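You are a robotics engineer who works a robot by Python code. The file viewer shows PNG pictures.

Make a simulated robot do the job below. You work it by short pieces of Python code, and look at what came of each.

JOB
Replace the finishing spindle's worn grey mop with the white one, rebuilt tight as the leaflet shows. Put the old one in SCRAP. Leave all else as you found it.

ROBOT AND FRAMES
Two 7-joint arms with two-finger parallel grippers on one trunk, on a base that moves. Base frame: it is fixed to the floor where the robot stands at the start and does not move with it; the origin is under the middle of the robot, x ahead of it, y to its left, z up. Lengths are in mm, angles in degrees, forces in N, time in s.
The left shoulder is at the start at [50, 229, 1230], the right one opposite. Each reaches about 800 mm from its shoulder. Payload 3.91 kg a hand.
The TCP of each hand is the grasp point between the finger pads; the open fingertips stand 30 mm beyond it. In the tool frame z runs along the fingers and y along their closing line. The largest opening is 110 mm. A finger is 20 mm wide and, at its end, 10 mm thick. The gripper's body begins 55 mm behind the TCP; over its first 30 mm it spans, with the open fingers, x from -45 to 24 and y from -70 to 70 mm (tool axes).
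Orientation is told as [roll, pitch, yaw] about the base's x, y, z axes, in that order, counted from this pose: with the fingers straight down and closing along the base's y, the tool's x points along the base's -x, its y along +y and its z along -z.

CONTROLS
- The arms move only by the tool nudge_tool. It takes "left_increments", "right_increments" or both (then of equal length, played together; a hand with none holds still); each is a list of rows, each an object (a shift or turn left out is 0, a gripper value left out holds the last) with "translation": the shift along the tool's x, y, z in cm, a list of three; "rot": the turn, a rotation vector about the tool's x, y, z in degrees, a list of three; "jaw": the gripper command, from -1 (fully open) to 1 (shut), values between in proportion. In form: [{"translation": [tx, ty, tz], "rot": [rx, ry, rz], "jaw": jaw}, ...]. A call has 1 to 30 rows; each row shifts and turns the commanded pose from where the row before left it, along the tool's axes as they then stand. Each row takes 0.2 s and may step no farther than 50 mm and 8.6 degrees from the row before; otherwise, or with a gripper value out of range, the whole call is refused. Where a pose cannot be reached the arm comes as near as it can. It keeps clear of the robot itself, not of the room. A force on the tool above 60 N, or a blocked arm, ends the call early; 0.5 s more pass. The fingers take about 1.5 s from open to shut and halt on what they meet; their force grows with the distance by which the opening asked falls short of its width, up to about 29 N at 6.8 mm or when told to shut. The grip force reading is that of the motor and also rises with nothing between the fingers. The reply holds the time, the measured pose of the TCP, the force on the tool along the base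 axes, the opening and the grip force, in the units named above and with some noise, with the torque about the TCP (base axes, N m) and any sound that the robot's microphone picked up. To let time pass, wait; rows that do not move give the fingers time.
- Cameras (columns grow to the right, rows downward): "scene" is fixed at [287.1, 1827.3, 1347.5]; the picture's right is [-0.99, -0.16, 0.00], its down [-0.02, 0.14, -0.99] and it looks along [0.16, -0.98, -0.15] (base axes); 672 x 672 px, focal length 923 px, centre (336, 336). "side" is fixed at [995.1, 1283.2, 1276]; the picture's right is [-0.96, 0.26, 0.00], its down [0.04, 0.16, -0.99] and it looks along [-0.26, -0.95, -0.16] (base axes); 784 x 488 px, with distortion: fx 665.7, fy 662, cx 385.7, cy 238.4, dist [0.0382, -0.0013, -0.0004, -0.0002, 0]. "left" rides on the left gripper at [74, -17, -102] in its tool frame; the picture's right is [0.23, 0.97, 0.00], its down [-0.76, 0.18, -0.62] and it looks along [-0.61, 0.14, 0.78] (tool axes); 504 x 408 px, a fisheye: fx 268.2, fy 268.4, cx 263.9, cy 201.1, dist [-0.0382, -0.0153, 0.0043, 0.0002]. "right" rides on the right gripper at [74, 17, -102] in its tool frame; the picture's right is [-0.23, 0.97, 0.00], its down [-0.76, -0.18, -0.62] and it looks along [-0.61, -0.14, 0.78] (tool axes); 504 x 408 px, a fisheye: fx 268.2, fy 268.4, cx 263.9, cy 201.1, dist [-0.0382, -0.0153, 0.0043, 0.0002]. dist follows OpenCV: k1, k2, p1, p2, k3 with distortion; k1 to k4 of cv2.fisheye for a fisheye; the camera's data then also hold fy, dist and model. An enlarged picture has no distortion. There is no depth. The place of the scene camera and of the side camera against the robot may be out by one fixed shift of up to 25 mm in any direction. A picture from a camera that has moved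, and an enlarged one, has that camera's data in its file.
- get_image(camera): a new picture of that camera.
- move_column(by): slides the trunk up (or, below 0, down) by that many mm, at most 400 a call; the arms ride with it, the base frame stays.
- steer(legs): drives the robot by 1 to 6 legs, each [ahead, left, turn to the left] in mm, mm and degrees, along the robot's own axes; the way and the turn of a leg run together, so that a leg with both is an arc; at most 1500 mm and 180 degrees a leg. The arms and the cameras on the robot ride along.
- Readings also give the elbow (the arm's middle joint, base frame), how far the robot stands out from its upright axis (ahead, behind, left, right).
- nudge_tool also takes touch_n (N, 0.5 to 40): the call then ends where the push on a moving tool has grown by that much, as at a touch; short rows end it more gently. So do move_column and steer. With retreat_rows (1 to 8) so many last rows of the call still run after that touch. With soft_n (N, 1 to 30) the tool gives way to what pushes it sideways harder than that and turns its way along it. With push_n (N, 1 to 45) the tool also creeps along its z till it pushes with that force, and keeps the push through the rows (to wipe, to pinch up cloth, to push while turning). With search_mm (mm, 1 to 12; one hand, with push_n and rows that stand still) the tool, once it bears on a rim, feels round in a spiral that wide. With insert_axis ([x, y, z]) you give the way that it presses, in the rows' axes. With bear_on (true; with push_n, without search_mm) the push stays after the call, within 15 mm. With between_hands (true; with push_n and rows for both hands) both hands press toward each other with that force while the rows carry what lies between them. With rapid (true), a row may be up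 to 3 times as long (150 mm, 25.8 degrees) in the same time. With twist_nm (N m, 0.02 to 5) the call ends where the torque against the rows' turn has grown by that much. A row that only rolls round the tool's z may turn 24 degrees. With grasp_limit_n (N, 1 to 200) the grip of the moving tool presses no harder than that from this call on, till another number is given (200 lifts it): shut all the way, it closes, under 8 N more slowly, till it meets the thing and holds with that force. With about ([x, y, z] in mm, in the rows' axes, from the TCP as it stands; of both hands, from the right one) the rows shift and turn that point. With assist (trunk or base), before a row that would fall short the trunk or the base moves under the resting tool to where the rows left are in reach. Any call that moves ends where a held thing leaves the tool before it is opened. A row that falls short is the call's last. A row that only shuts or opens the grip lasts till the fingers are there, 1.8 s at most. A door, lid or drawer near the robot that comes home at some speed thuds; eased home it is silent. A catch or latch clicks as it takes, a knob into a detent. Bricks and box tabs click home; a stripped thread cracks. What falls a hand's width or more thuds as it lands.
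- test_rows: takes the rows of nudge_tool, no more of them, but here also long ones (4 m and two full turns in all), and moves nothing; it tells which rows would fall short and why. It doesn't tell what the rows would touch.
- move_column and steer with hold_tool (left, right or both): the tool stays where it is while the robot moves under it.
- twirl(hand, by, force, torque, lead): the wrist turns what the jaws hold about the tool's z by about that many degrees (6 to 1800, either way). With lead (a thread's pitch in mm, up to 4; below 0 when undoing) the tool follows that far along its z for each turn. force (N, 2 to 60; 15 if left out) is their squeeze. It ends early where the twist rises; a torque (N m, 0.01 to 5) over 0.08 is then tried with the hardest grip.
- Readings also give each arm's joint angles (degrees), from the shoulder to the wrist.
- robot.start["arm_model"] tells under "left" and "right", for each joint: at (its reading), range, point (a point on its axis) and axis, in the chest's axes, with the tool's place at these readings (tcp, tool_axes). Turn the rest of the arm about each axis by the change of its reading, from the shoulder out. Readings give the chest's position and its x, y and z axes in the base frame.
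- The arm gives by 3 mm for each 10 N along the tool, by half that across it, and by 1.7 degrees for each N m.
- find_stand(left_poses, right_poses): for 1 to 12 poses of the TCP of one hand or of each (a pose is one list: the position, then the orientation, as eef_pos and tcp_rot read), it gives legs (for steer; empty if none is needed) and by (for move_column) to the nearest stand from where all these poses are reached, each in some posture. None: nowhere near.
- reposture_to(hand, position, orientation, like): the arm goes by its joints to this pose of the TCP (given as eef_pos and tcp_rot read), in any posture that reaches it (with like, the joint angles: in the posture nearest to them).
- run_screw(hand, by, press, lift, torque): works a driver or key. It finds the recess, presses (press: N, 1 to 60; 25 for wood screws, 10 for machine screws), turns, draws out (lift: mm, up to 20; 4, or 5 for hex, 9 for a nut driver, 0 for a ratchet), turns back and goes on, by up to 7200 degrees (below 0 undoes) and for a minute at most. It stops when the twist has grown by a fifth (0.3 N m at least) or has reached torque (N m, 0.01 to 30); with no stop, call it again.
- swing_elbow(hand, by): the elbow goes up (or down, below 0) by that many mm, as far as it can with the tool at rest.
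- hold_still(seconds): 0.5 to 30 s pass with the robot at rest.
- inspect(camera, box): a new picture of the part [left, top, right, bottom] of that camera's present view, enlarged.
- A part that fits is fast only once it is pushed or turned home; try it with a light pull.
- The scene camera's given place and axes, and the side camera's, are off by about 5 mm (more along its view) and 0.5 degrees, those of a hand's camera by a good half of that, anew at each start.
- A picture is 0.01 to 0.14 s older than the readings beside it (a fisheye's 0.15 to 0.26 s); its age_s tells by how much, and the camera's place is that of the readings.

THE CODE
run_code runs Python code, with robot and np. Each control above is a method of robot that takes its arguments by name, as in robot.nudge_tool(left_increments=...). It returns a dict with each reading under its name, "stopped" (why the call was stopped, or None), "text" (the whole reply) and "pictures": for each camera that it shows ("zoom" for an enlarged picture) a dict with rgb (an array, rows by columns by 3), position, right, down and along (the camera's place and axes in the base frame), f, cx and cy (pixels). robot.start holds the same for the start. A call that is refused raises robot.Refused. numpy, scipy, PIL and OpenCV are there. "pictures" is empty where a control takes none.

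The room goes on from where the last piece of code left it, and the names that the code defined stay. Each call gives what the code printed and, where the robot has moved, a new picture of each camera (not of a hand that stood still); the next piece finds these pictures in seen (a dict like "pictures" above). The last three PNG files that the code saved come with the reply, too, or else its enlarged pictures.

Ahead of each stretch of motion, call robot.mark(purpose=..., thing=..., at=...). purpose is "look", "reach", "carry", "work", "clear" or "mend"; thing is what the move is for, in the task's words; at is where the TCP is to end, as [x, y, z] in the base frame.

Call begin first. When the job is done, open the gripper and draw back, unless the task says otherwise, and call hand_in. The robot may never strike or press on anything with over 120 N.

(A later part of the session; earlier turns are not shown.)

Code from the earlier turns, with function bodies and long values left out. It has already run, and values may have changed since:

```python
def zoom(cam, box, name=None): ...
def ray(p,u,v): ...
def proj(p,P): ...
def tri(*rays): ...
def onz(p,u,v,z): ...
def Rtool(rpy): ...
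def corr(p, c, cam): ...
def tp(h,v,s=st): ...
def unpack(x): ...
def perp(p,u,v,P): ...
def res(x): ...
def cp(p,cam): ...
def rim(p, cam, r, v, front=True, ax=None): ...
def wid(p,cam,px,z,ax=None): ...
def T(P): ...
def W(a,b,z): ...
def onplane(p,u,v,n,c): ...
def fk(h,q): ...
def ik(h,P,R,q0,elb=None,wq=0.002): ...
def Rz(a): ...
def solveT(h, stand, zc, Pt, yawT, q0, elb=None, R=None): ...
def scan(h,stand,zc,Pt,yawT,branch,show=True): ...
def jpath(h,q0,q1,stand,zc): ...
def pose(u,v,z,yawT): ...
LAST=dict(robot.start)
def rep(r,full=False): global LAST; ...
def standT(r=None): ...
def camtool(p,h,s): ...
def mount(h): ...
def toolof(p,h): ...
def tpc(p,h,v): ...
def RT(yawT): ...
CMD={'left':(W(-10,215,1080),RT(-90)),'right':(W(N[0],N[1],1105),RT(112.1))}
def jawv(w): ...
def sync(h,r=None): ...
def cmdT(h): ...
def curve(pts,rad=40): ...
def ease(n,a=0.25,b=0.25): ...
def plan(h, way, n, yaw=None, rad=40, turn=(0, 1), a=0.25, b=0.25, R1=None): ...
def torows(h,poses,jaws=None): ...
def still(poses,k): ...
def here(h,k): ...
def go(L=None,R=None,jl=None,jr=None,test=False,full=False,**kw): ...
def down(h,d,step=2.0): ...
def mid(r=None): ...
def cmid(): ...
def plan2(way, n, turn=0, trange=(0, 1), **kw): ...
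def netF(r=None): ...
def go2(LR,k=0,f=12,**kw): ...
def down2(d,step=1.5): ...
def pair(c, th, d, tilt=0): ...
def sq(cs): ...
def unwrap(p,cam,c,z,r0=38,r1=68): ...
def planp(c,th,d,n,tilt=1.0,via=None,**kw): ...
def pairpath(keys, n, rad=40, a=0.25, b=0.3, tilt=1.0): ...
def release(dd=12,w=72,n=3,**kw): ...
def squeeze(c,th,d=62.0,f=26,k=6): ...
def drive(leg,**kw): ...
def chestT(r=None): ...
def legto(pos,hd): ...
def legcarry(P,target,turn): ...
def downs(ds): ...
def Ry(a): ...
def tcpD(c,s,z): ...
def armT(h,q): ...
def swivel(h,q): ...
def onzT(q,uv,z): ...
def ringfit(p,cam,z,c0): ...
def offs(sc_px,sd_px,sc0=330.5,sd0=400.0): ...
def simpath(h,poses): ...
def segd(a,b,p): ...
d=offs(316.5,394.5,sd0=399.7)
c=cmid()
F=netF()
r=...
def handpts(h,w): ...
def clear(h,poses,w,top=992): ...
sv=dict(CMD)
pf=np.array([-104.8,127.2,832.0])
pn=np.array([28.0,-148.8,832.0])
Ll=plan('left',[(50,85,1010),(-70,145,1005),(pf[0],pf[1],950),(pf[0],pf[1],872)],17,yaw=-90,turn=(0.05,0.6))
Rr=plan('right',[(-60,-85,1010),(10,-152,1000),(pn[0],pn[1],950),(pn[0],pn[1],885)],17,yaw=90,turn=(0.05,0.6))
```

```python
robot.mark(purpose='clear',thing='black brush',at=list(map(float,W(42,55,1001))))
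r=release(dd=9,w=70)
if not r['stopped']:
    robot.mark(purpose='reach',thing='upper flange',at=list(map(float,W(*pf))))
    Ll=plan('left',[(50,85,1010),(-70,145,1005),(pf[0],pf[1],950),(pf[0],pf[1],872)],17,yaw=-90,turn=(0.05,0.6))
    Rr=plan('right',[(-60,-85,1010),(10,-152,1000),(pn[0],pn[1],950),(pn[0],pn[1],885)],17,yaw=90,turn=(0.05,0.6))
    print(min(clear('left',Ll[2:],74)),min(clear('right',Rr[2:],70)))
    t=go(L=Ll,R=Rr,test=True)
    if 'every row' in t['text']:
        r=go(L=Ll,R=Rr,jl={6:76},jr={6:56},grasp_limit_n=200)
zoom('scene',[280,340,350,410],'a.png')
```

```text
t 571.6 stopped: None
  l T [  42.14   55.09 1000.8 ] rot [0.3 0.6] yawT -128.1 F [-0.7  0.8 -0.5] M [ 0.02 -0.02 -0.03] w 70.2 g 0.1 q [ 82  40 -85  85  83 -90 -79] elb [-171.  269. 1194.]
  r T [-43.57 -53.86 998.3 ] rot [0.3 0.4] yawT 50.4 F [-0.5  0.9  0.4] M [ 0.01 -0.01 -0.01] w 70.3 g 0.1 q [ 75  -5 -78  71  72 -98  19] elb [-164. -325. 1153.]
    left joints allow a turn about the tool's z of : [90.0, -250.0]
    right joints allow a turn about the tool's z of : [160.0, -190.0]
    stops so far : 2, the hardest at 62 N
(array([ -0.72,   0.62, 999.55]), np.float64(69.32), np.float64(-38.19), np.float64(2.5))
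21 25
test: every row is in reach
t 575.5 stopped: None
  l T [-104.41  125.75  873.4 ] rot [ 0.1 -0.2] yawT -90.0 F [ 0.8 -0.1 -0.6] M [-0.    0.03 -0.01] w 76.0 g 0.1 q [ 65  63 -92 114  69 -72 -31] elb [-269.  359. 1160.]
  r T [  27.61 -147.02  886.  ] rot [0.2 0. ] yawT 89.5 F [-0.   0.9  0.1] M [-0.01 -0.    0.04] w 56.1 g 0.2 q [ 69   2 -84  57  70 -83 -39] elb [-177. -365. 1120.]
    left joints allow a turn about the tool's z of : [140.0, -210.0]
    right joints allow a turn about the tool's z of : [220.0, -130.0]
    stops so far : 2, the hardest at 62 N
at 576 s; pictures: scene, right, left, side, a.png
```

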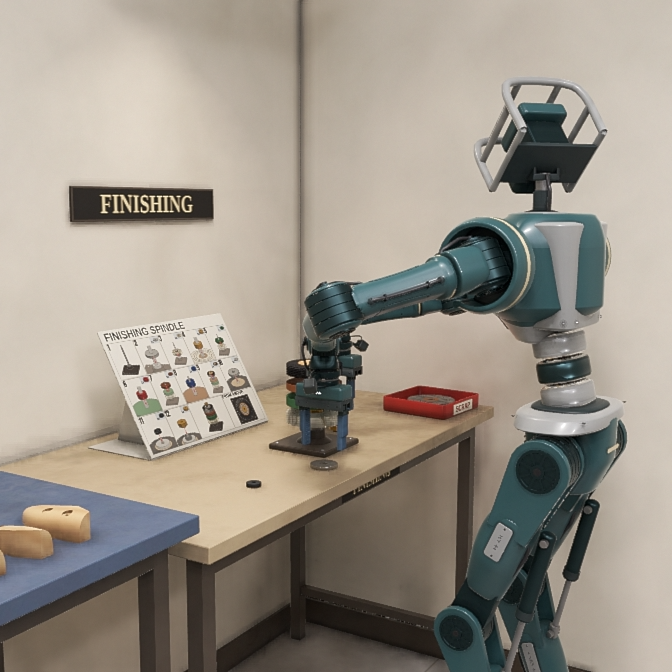

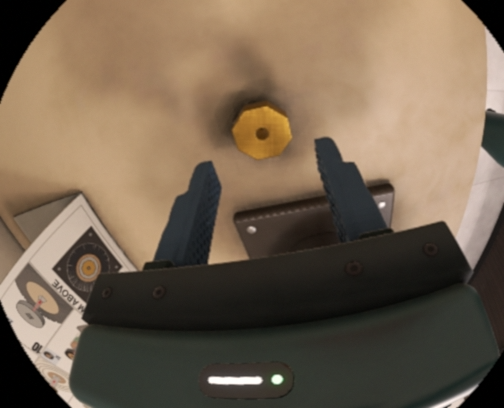

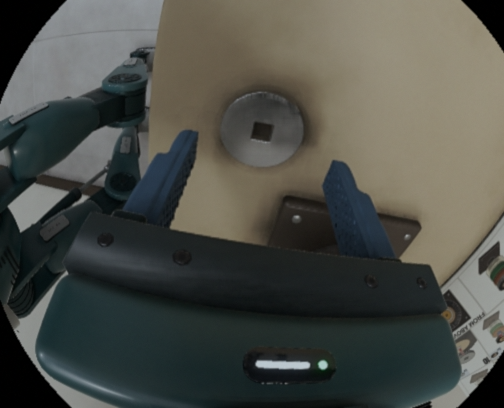

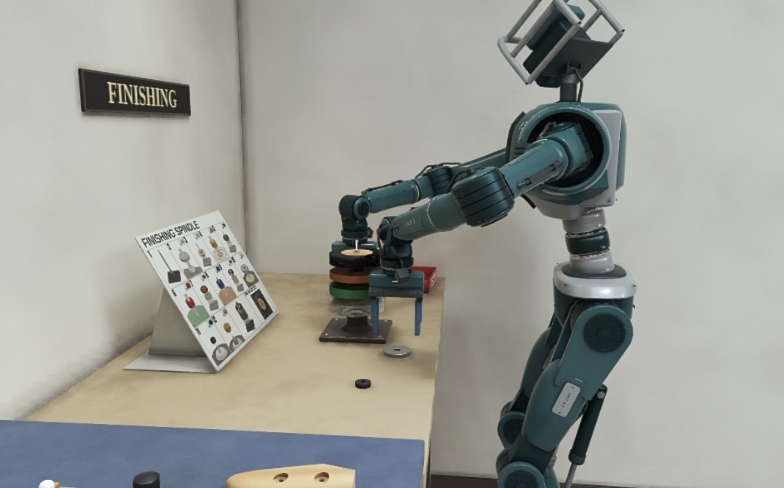

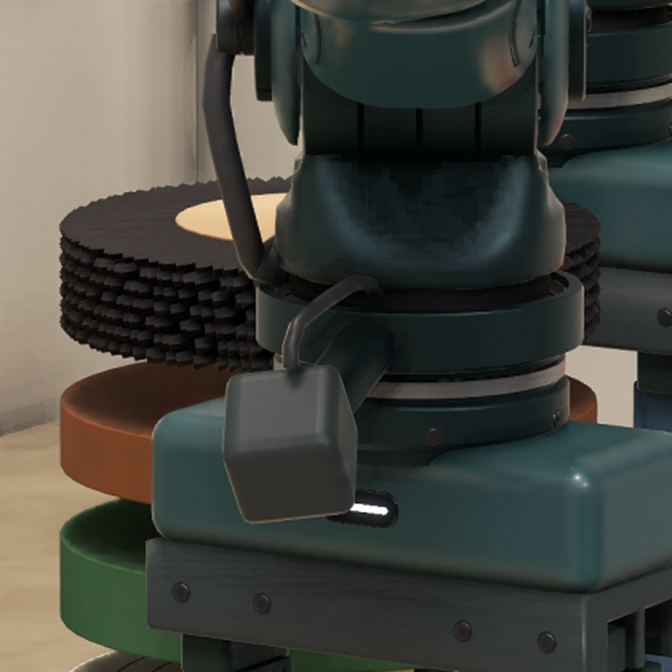

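```python
zl=zoom('left',[212,85,312,175],'a.png'); zr=zoom('right',[222,92,302,168],'b.png')
zs=zoom('side',[378,338,418,363],'c.png')
```

```text
at 576 s; pictures: a.png, b.png, c.png
```

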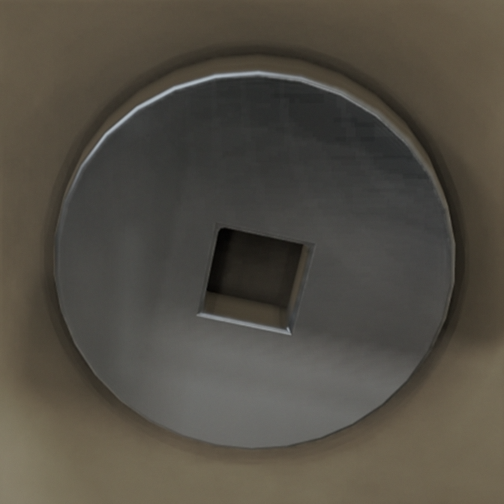

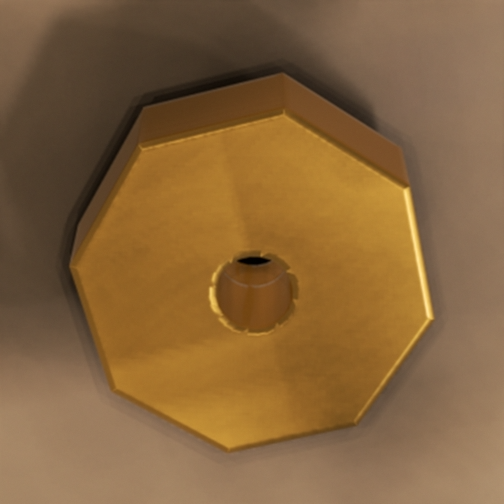

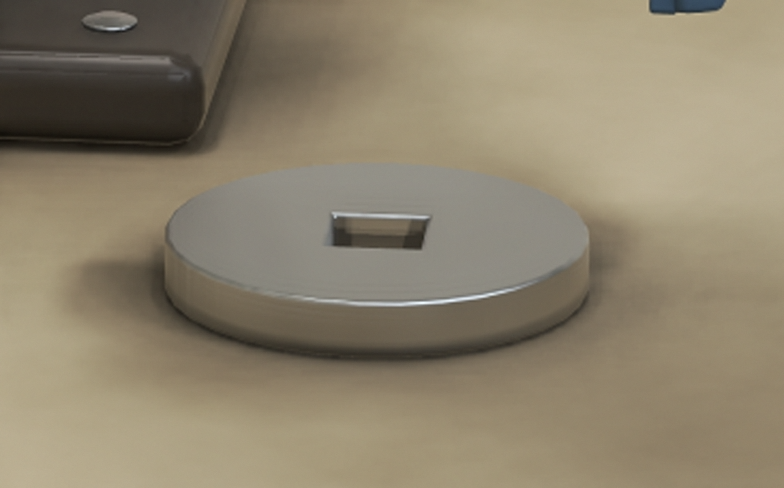

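```python
print(sq(onzT(cp(zl,'left'),[(217,223),(316,243),(291,335),(197,315)],808)))
N=onzT(cp(zr,'right'),[(139,147),(286,111),(410,187),(434,319),(357,427),(230,451),(113,391),(70,266)],818.4)
m=N.mean(0); d=N-m; a=np.arctan2(d[:,1],d[:,0])
print(m,np.linalg.norm(d[:,:2],axis=1).round(1),np.degrees(np.angle(np.mean(np.exp(8j*(a-np.pi/8)))))/8)
print(cmdT('left'),cmdT('right'))
```

```text
(array([-106.06,  128.25,  808.  ]), np.float64(0.5), np.float64(14.23))
[  28.33 -149.28  818.4 ] [20.6 20.6 20.8 20.7 20.9 20.5 20.7 20.9] 0.2681844040594076
(array([-104.8,  127.2,  872. ]), np.float64(-90.0)) (array([  28. , -148.8,  885. ]), np.float64(90.0))
at 576 s; pictures: none, as the robot has not moved
```

```python
pf=np.array([-105.7,128.2,831.8])   # commanded; the reading is about 1 mm higher and to the right
Ll=plan('left',[pf+[0,0,15],pf],7,rad=8)
r=go(L=Ll,jl={3:68})
if not r['stopped']:
    r=go(L=here('left',1),jl={0:0},grasp_limit_n=20)
zs=zoom('side',[368,325,428,363],'a.png'); zl=zoom('left',[190,110,330,230],'b.png')
```

```text
t 577.2 stopped: None
  l T [-104.73  126.27  833.3 ] rot [ 0.1 -0.2] yawT -90.0 F [-0.1 -0.  -1.1] M [ 0.   -0.01  0.01] w 68.1 g 0.1 q [ 61  60 -94 109  65 -68 -32] elb [-264.  355. 1144.]
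  r T [  27.59 -147.24  885.9 ] rot [0.2 0. ] yawT 89.5 F [ 0.2 -0.3  0.3] M [0. 0. 0.] w 56.1 g 0.0 q [ 69   2 -84  57  70 -83 -39] elb [-177. -365. 1120.]
    left joints allow a turn about the tool's z of : [140.0, -210.0]
    stops so far : 2, the hardest at 62 N
t 578.2 stopped: None
  l T [-104.82  126.23  833.1 ] rot [ 0.  -0.2] yawT -90.0 F [ 0.1 -0.2  0.5] M [ 0.02 -0.01 -0.02] w 57.3 g 18.6 q [ 61  60 -94 109  66 -68 -32] elb [-264.  355. 1144.]
  r T [  27.56 -147.15  885.9 ] rot [0.2 0. ] yawT 89.5 F [-0.4  0.3  0.6] M [-0.02  0.   -0.02] w 56.1 g 0.0 q [ 69   2 -84  57  70 -83 -39] elb [-177. -365. 1120.]
    left_mean force : [-0.33, 0.09, 0.36]
    right_mean force : [0.21, -0.17, 0.06]
    left joints allow a turn about the tool's z of : [140.0, -210.0]
    stops so far : 2, the hardest at 62 N
at 578 s; pictures: scene, left, side, a.png, b.png
```

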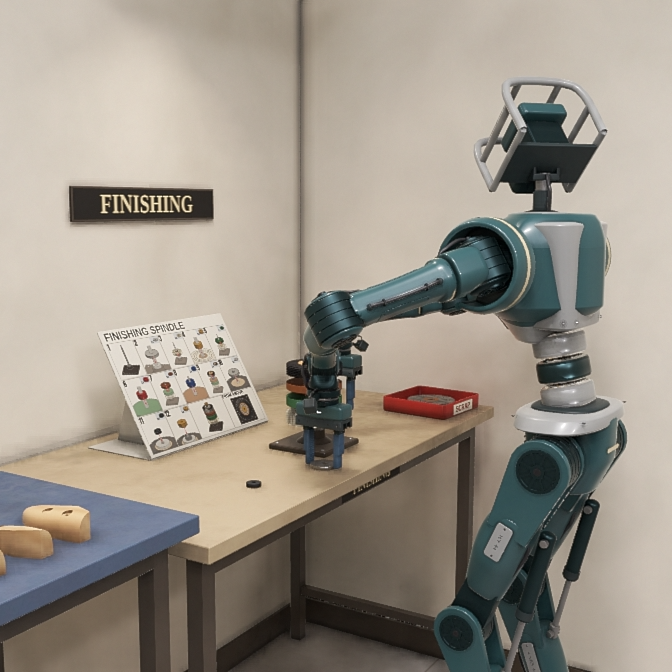

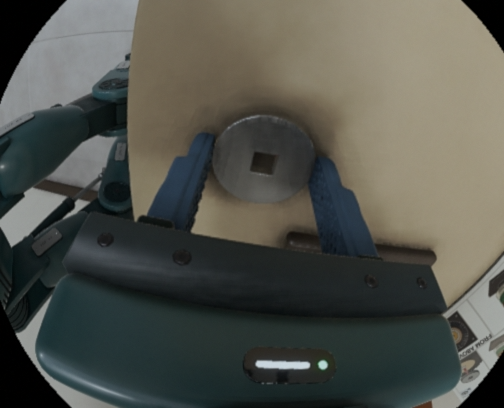

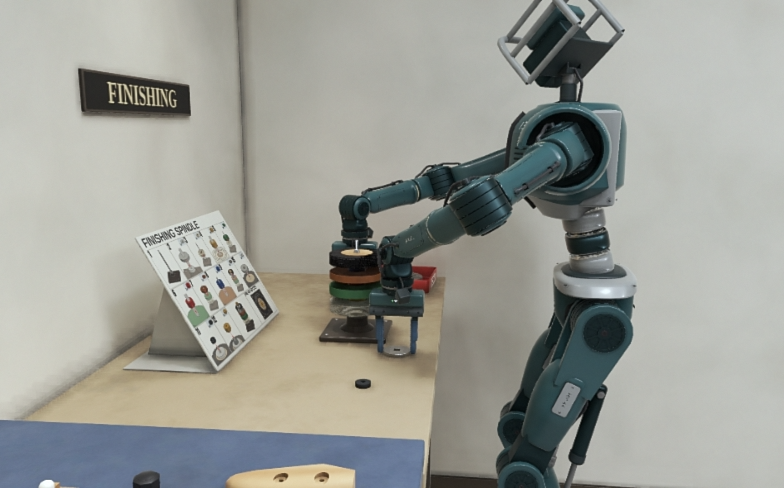

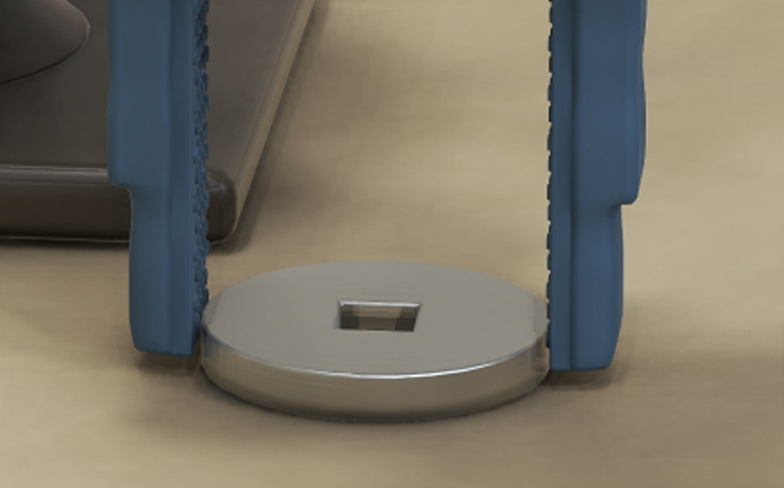

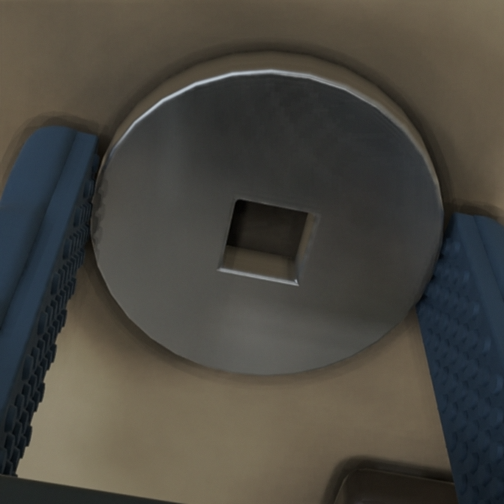

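```python
cf,yf,_=sq(onzT(cp(zl,'left'),[(235,196),(322,213),(299,287),(218,269)],808))
tcp=T(LAST['left_eef_pos']); relf=cf-tcp; print(cf,yf,relf)
sync('left')
tgt=np.array([-0.6-relf[0],-0.3-relf[1],1057.5])
robot.mark(purpose='carry',thing='upper flange',at=list(map(float,W(tgt[0],tgt[1],1024))))
Ll=plan('left',[(tcp[0],tcp[1],1072),(tgt[0],tgt[1],1072),tgt],22,yaw=-90-yf,rad=70,a=0.25,b=0.35)
print(clear('left',Ll,58)); print([T(p[0]).round() for p in Ll[8:]])
t=go(L=Ll,test=True)
```

```text
[-106.05  127.47  808.  ] -0.07 [ -1.23   1.24 -25.1 ]
[22, 22, 22, 22, 22, 26, 27, 40, 58, 68, 65, 61, 56, 52, 50, 36, 23, 16, 17, 20, 21, 20]
[array([-105.,  126.,  989.]), array([-105.,  126., 1011.]), array([-102.,  123., 1033.]), array([ -95.,  114., 1052.]), array([ -84.,  101., 1065.]), array([ -70.,   84., 1071.]), array([ -56.,   67., 1072.]), array([ -42.,   50., 1072.]), array([ -30.,   35., 1072.]), array([ -18.,   21., 1070.]), array([  -9.,   10., 1068.]), array([  -3.,    2., 1064.]), array([   0.,   -1., 1060.]), array([   1.,   -2., 1058.])]
test: every row is in reach
at 578 s; pictures: scene, side
```

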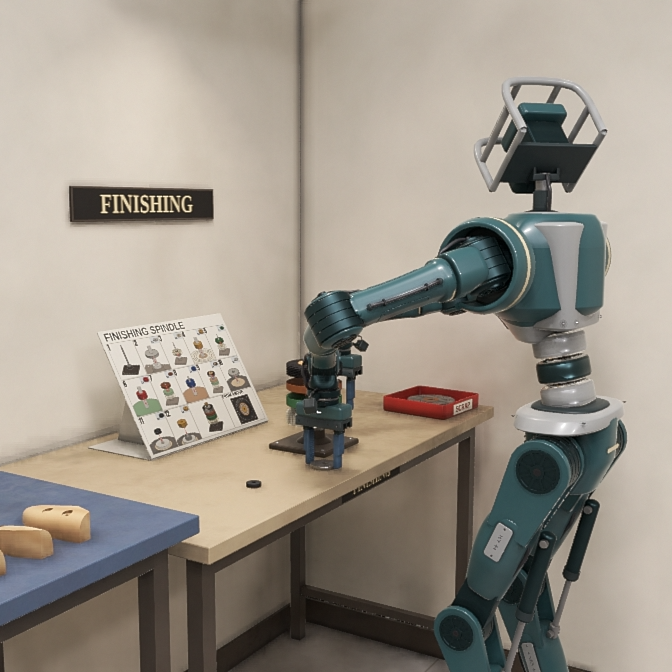

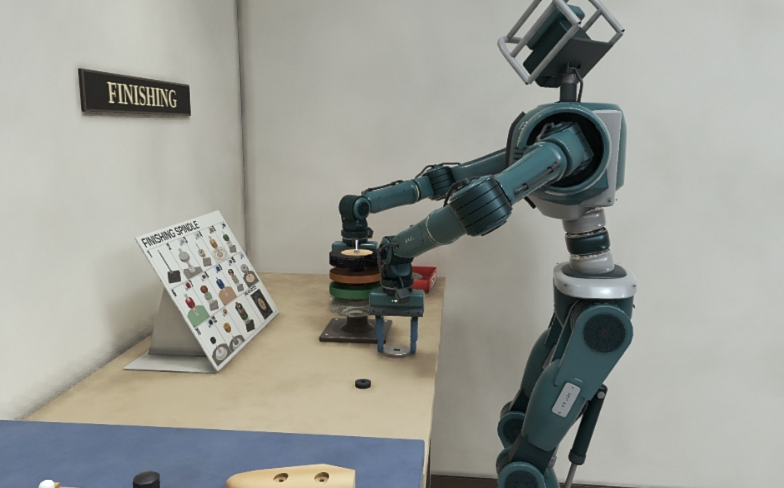

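```python
r=go(L=Ll)
za=zoom('scene',[290,325,340,375],'a.png'); zb=zoom('side',[327,222,387,259],'b.png'); zl=zoom('left',[190,110,330,230],'c.png')
```

```text
t 582.9 stopped: None
  l T [   0.74   -1.11 1056.2 ] rot [-0.1  0.2] yawT -90.1 F [ 0.6  0.  -1.7] M [ 0.    0.   -0.03] w 57.3 g 18.5 q [ 86  36 -81  94  87 -97 -28] elb [-161.  249. 1214.]
  r T [  27.65 -147.11  885.9 ] rot [0.2 0. ] yawT 89.5 F [-0.1 -0.5  0.3] M [ 0.    0.   -0.01] w 56.1 g 0.0 q [ 69   2 -84  57  70 -83 -39] elb [-177. -365. 1120.]
    left joints allow a turn about the tool's z of : [140.0, -200.0]
    stops so far : 2, the hardest at 62 N
at 583 s; pictures: scene, left, side, a.png, b.png, c.png
```

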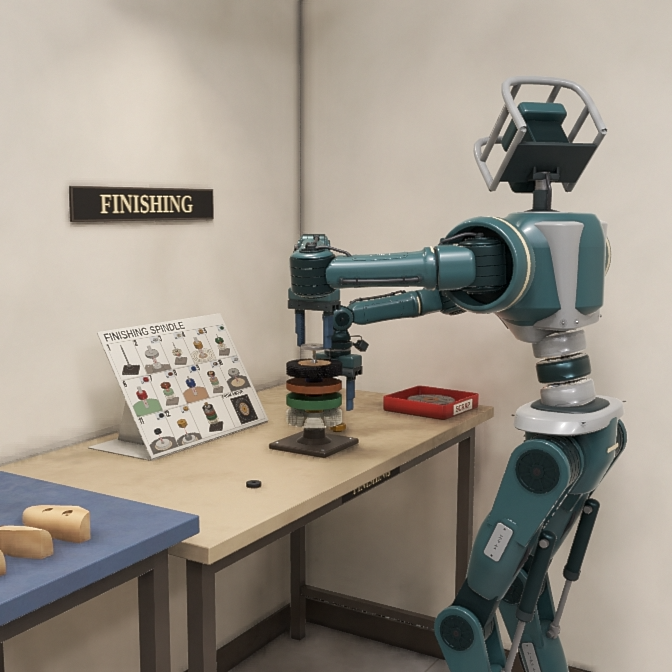

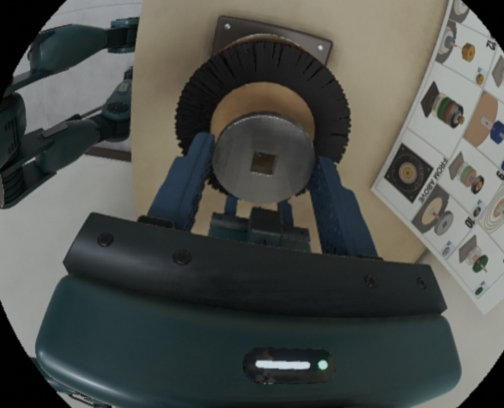

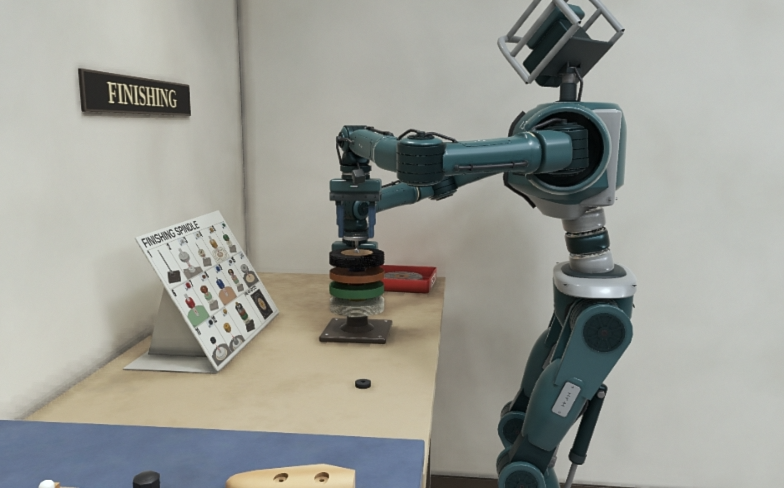

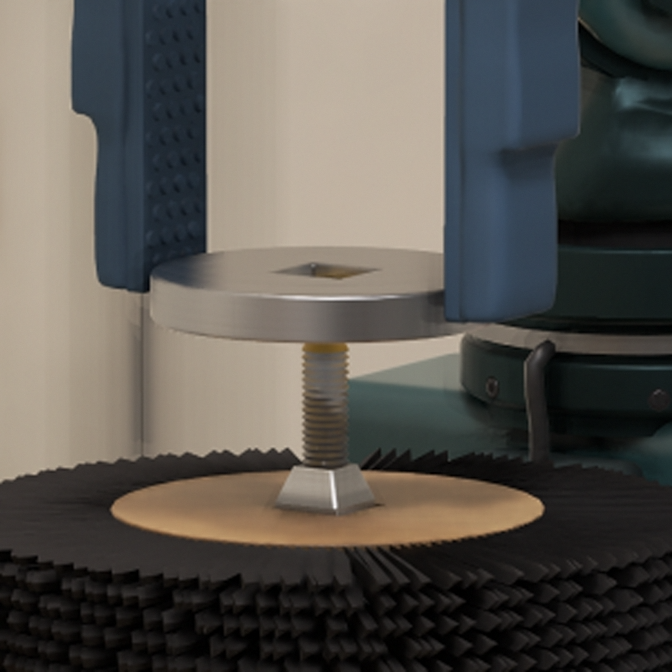

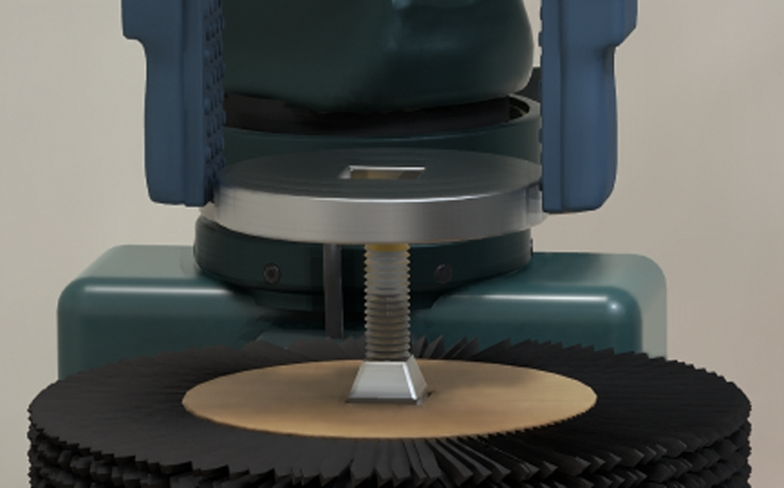

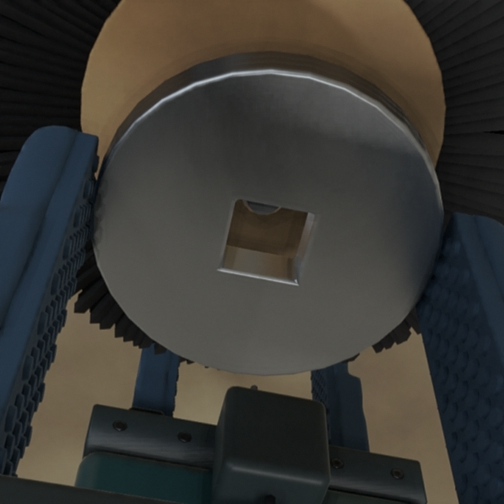

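```python
print(onzT(cp(zl,'left'),[(263,197)],1019), sq(onzT(cp(zl,'left'),[(235,196),(322,213),(299,287),(218,269)],T(LAST['left_eef_pos'])[2]-25.1)))
c=cmdT('left')[0]
Ll=plan('left',[c+[-0.6,0.9,-5],c+[-0.6,0.9,-28]],7,rad=3,a=0.2,b=0.1)
P,R=Ll[-1]; Ll+= [(P-np.array([0,0,1.2*(i+1)]),R) for i in range(7)]
r=go(L=Ll,touch_n=4)
za=zoom('scene',[290,335,340,385],'a.png'); zb=zoom('side',[327,228,387,265],'b.png')
```

```text
[[  -0.8    -0.08 1019.  ]] (array([   0.57,   -1.66, 1031.1 ]), np.float64(-0.08), np.float64(14.21))
t 586.1 stopped: stopped in row 14 (left hand): the force on the tool changed by as much as was asked; the commanded pose now lies on the row's line, as far along as the tool got
  l T [  -0.25    0.54 1025.1 ] rot [0.  0.1] yawT -90.1 F [-1.   0.9  0. ] M [ 0.   -0.03  0.  ] w 57.3 g 18.4 q [ 83  36 -82  94  84 -94 -29] elb [-158.  252. 1199.]
  r T [  27.46 -147.19  885.9 ] rot [0.2 0. ] yawT 89.5 F [ 0.2 -0.   0.2] M [ 0.03 -0.03 -0.02] w 56.1 g 0.2 q [ 69   2 -84  57  70 -83 -39] elb [-177. -365. 1120.]
    left joints allow a turn about the tool's z of : [140.0, -200.0]
    stops so far : 2, the hardest at 62 N
at 586 s; pictures: scene, left, side, a.png, b.png
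```

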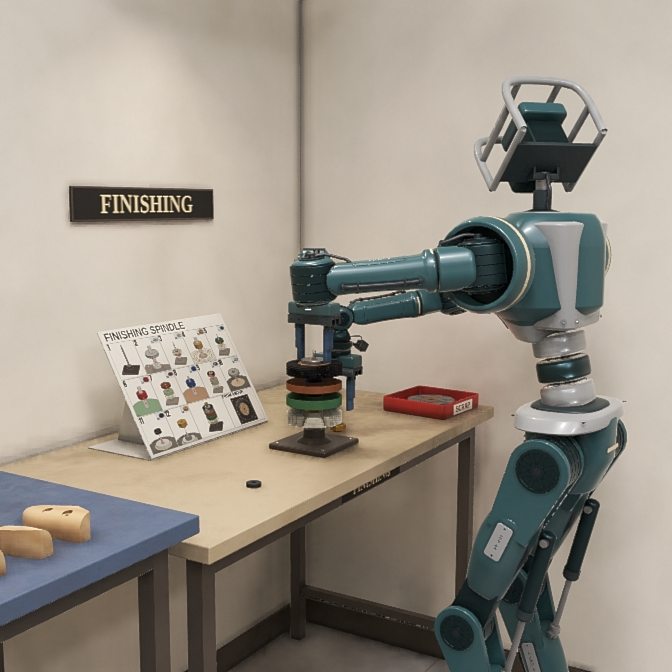

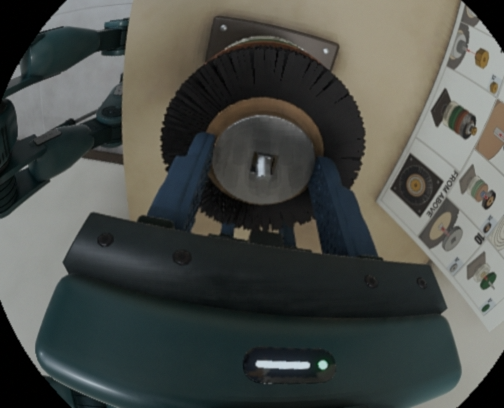

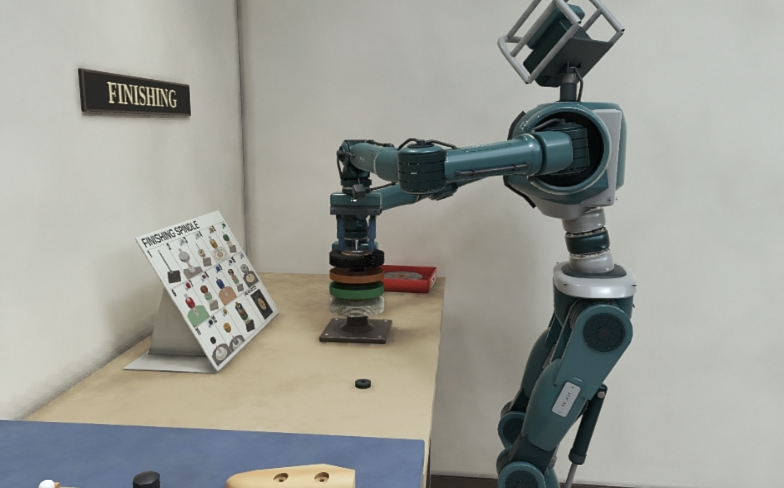

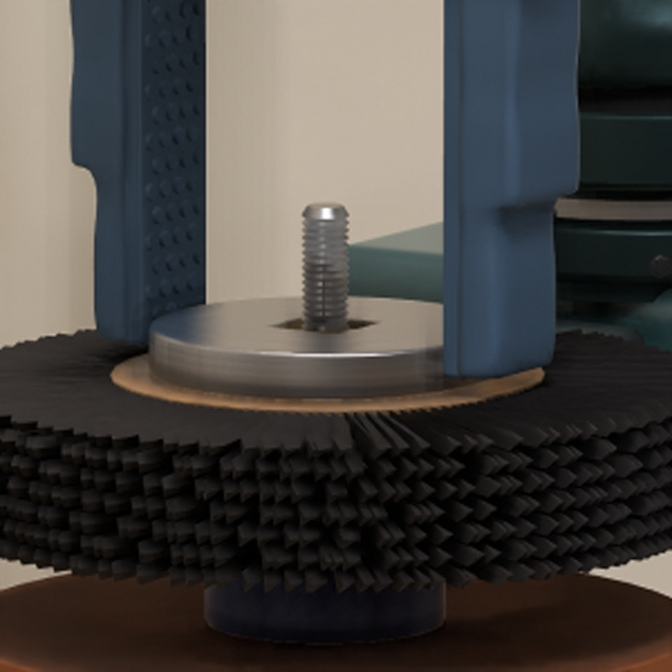

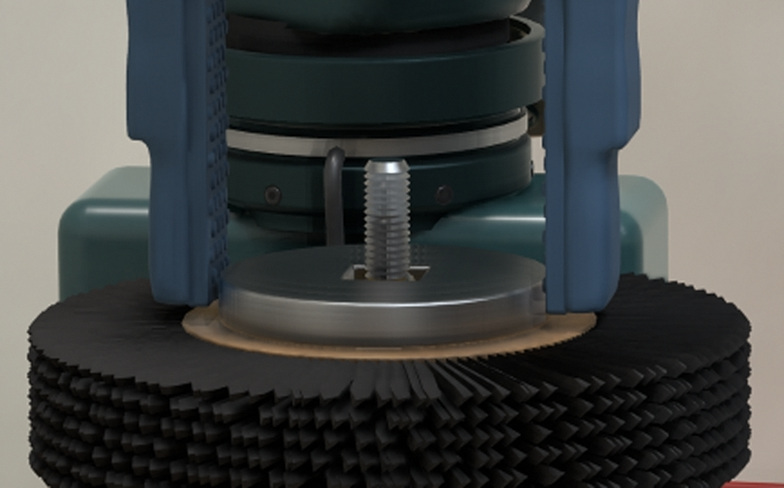

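```python
robot.mark(purpose='clear',thing='upper flange',at=list(map(float,W(0,0,1045))))
r=go(L=here('left',1),jl={0:68}); sync('left')
pw=np.array([-59.5,310.0,833.0])
robot.mark(purpose='reach',thing='black washer',at=list(map(float,W(*pw))))
c=cmdT('left')[0]
Ll=plan('left',[c+[0,2,25],(-8,110,1048),(pw[0],pw[1],960),(pw[0],pw[1],868)],19,yaw=-90,rad=45)
print(clear('left',Ll,68))
t=go(L=Ll,test=True)
if 'every row' in t['text'] and not r['stopped']:
    r=go(L=Ll,jl={9:46})
zl=zoom('left',[222,95,302,170],'a.png'); za=zoom('scene',[280,340,350,410],'b.png')
```

```text
t 586.8 stopped: None
  l T [  -0.14    0.8  1025.9 ] rot [0.  0.1] yawT -90.1 F [ 0.2  0.3 -0.2] M [-0.03  0.01  0.01] w 68.2 g 0.0 q [ 83  36 -82  94  84 -94 -29] elb [-161.  254. 1199.]
  r T [  27.56 -147.15  886.  ] rot [0.2 0. ] yawT 89.5 F [-0.1  0.6  0.7] M [0.03 0.   0.04] w 56.1 g 0.1 q [ 69   2 -84  57  70 -83 -39] elb [-177. -365. 1120.]
    left_mean force : [-0.25, 0.39, 0.19]
    right_mean force : [0.05, 0.02, -0.2]
    left joints allow a turn about the tool's z of : [140.0, -200.0]
    stops so far : 2, the hardest at 62 N
[8, 19, 26, 28, 29, 43, 63, 85, 108, 120, 135, 154, 175, 192, 198, 198, 198, 198, 198]
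test: every row is in reach
t 590.9 stopped: None
  l T [-61.87 308.59 866.  ] rot [-0.1  0. ] yawT -89.7 F [-0.6  0.4 -0.3] M [ 0.    0.   -0.01] w 46.3 g 0.2 q [ 63  75 -89  90  82 -65 -68] elb [-323.  391. 1184.]
  r T [  27.52 -147.06  885.9 ] rot [0.2 0. ] yawT 89.5 F [0.7 1.4 0. ] M [ 0.01  0.   -0.01] w 56.1 g 0.1 q [ 69   2 -84  57  70 -83 -39] elb [-174. -365. 1121.]
    left joints allow a turn about the tool's z of : [100.0, -240.0]
    stops so far : 2, the hardest at 62 N
at 591 s; pictures: scene, left, side, a.png, b.png
```

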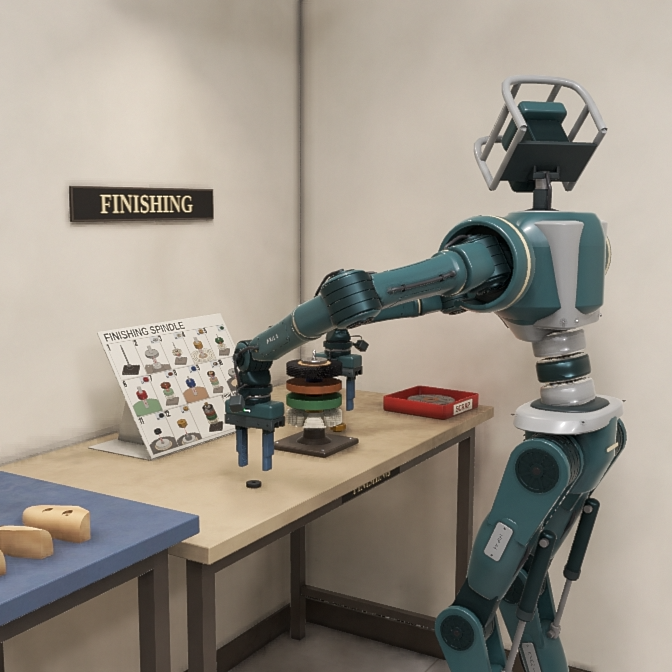

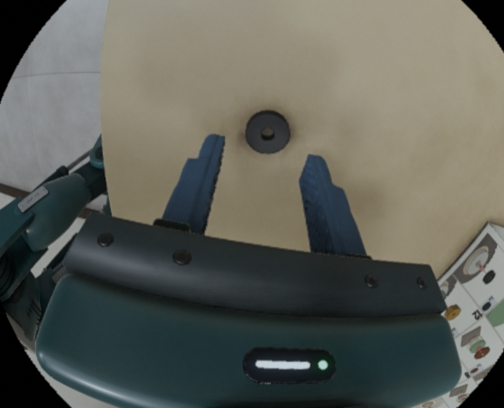

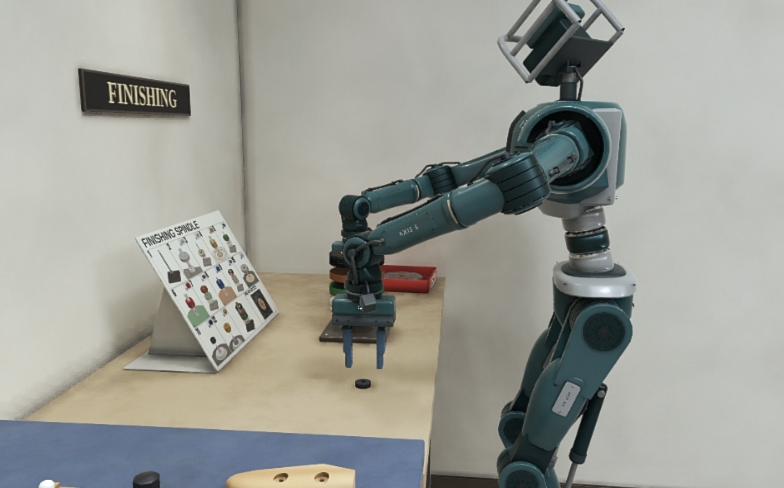

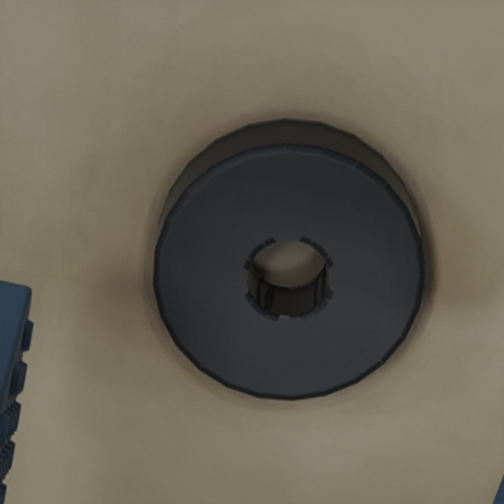

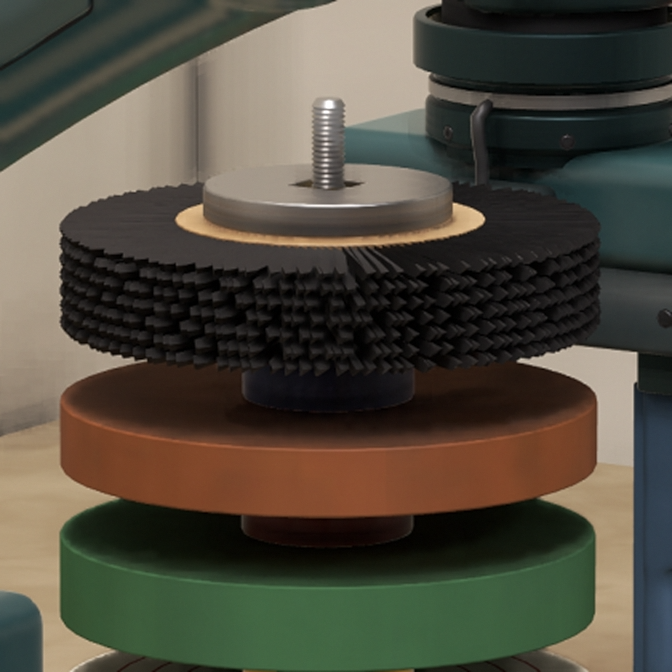

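```python
def circ(P):
    A=np.c_[2*P[:,:2],np.ones(len(P))]; s=np.linalg.lstsq(A,(P[:,:2]**2).sum(1),rcond=None)[0]; return s[:2],np.sqrt(s[2]+s[0]**2+s[1]**2)
cw,rw=circ(onzT(cp(zl,'left'),[(153,272),(425,272),(289,144),(289,400)],807.6)); print(cw,rw)
sync('left')
pw=np.array([cw[0],cw[1],833.0])
Ll=plan('left',[pw+[0,0,14],pw],6,yaw=-90,rad=8)
r=go(L=Ll,jl={2:40})
if not r['stopped']:
    r=go(L=here('left',1),jl={0:0},grasp_limit_n=20)
zl=zoom('left',[222,120,302,195],'a.png'); zs=zoom('side',[338,365,388,396],'b.png')
```

```text
[-60.96 312.14] 14.814447238653633
t 592.3 stopped: None
  l T [-59.11 312.95 834.4 ] rot [-0.1  0. ] yawT -89.7 F [ 0.2 -0.7  0.1] M [-0.02  0.03  0.02] w 40.2 g 0.0 q [ 59  72 -89  86  82 -61 -70] elb [-313.  386. 1172.]
  r T [  27.59 -147.24  885.9 ] rot [0.2 0. ] yawT 89.5 F [ 0.5  0.1 -1. ] M [-0.01 -0.03  0.01] w 56.1 g 0.1 q [ 69   2 -84  57  70 -83 -39] elb [-174. -365. 1121.]
    left joints allow a turn about the tool's z of : [100.0, -240.0]
    stops so far : 2, the hardest at 62 N
t 593.3 stopped: None
  l T [-59.15 313.04 834.4 ] rot [0. 0.] yawT -89.7 F [ 0.1 -0.2 -0.3] M [-0.01 -0.   -0.01] w 29.1 g 18.5 q [ 59  72 -89  86  82 -61 -70] elb [-313.  386. 1172.]
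  r T [  27.56 -147.15  885.9 ] rot [0.2 0. ] yawT 89.5 F [ 0.6 -0.6 -0.4] M [-0.01  0.01 -0.02] w 56.1 g 0.1 q [ 69   2 -84  57  70 -83 -39] elb [-174. -365. 1121.]
    left_mean force : [-0.05, -0.36, 0.07]
    right_mean force : [0.42, -0.02, -0.29]
    left joints allow a turn about the tool's z of : [100.0, -240.0]
    stops so far : 2, the hardest at 62 N
at 593 s; pictures: scene, left, side, a.png, b.png
```

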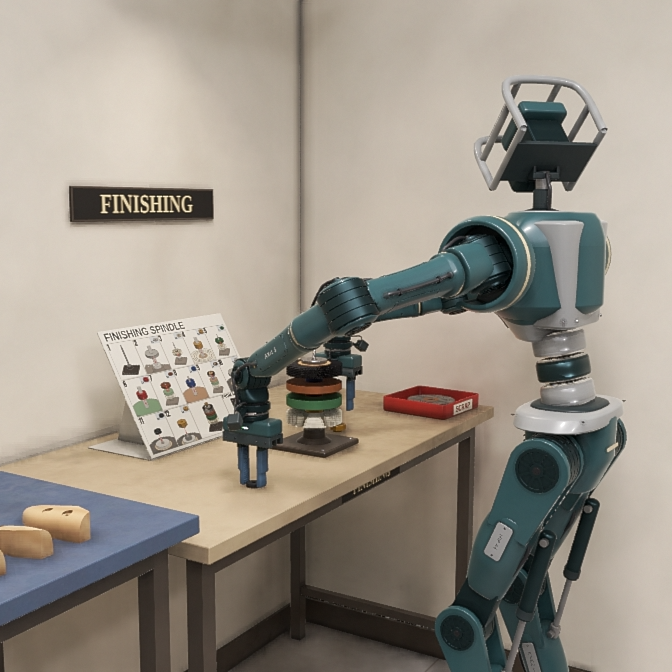

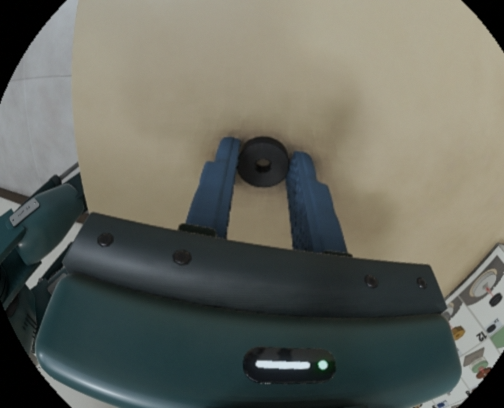

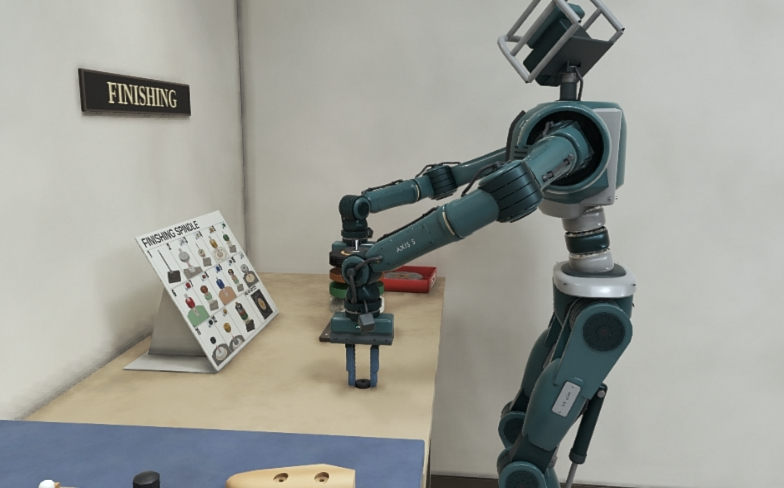

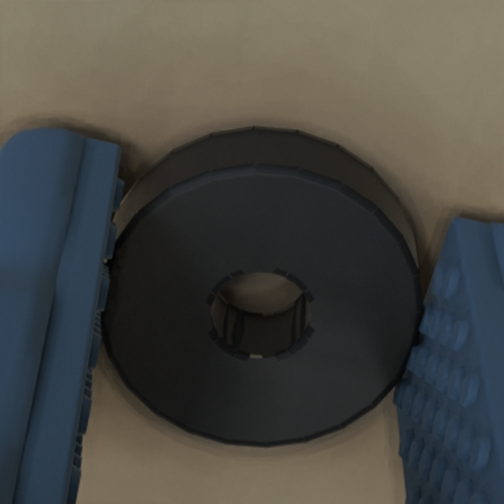

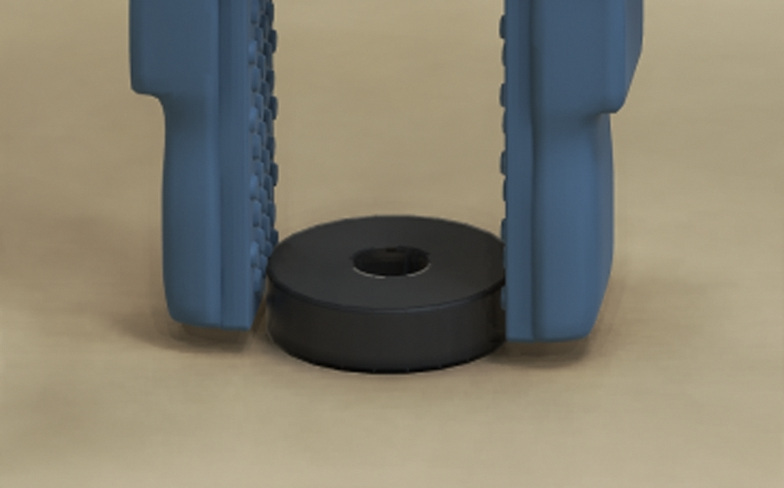

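```python
cw,rw=circ(onzT(cp(zl,'left'),[(102,305),(423,305),(262,164),(262,447)],807.6))
tcp=T(LAST['left_eef_pos']); relw=cw-tcp[:2]; print(cw,rw,relw)
sync('left')
tgt=np.array([-0.8-relw[0],-0.1-relw[1],1058.0])
robot.mark(purpose='carry',thing='black washer',at=list(map(float,W(tgt[0],tgt[1],1033))))
Ll=plan('left',[(tcp[0],tcp[1],930),(-25,130,1075),(tgt[0],tgt[1],1072),tgt],22,yaw=-90,rad=60,a=0.25,b=0.4)
print(clear('left',Ll,29)); print([tuple(T(p[0]).round().astype(int).tolist()) for p in Ll[8:]])
t=go(L=Ll,test=True)
if 'every row' in t['text']:
    r=go(L=Ll)
za=zoom('scene',[300,333,330,363],'a.png'); zb=zoom('side',[337,226,377,251],'b.png'); zl=zoom('left',[222,120,302,195],'c.png')
```

```text
[-60.3 310.2] 14.991863506439625 [-1.15 -2.84]
[201, 201, 201, 199, 193, 184, 170, 153, 138, 128, 120, 101, 84, 68, 57, 52, 39, 24, 15, 11, 8, 6]
[(-44, 234, 992), (-41, 213, 1009), (-37, 192, 1026), (-33, 171, 1042), (-28, 149, 1056), (-24, 124, 1066), (-19, 99, 1072), (-14, 75, 1074), (-10, 53, 1073), (-6, 34, 1072), (-3, 19, 1069), (-1, 8, 1065), (0, 3, 1060), (0, 3, 1058)]
test: every row is in reach
t 598.1 stopped: None
  l T [  -1.32    2.37 1057.1 ] rot [ 0.2 -0.1] yawT -90.3 F [-0.6 -0.2  0.2] M [ 0.   -0.01 -0.01] w 29.1 g 18.6 q [ 85  37 -80  95  87 -97 -28] elb [-163.  254. 1211.]
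  r T [  27.52 -147.06  886.  ] rot [0.2 0. ] yawT 89.5 F [ 0.7 -0.4 -0.7] M [-0.06  0.03  0.02] w 56.1 g 0.0 q [ 70   2 -84  57  70 -83 -39] elb [-175. -367. 1120.]
    left joints allow a turn about the tool's z of : [140.0, -200.0]
    stops so far : 2, the hardest at 62 N
at 598 s; pictures: scene, left, side, a.png, b.png, c.png
```

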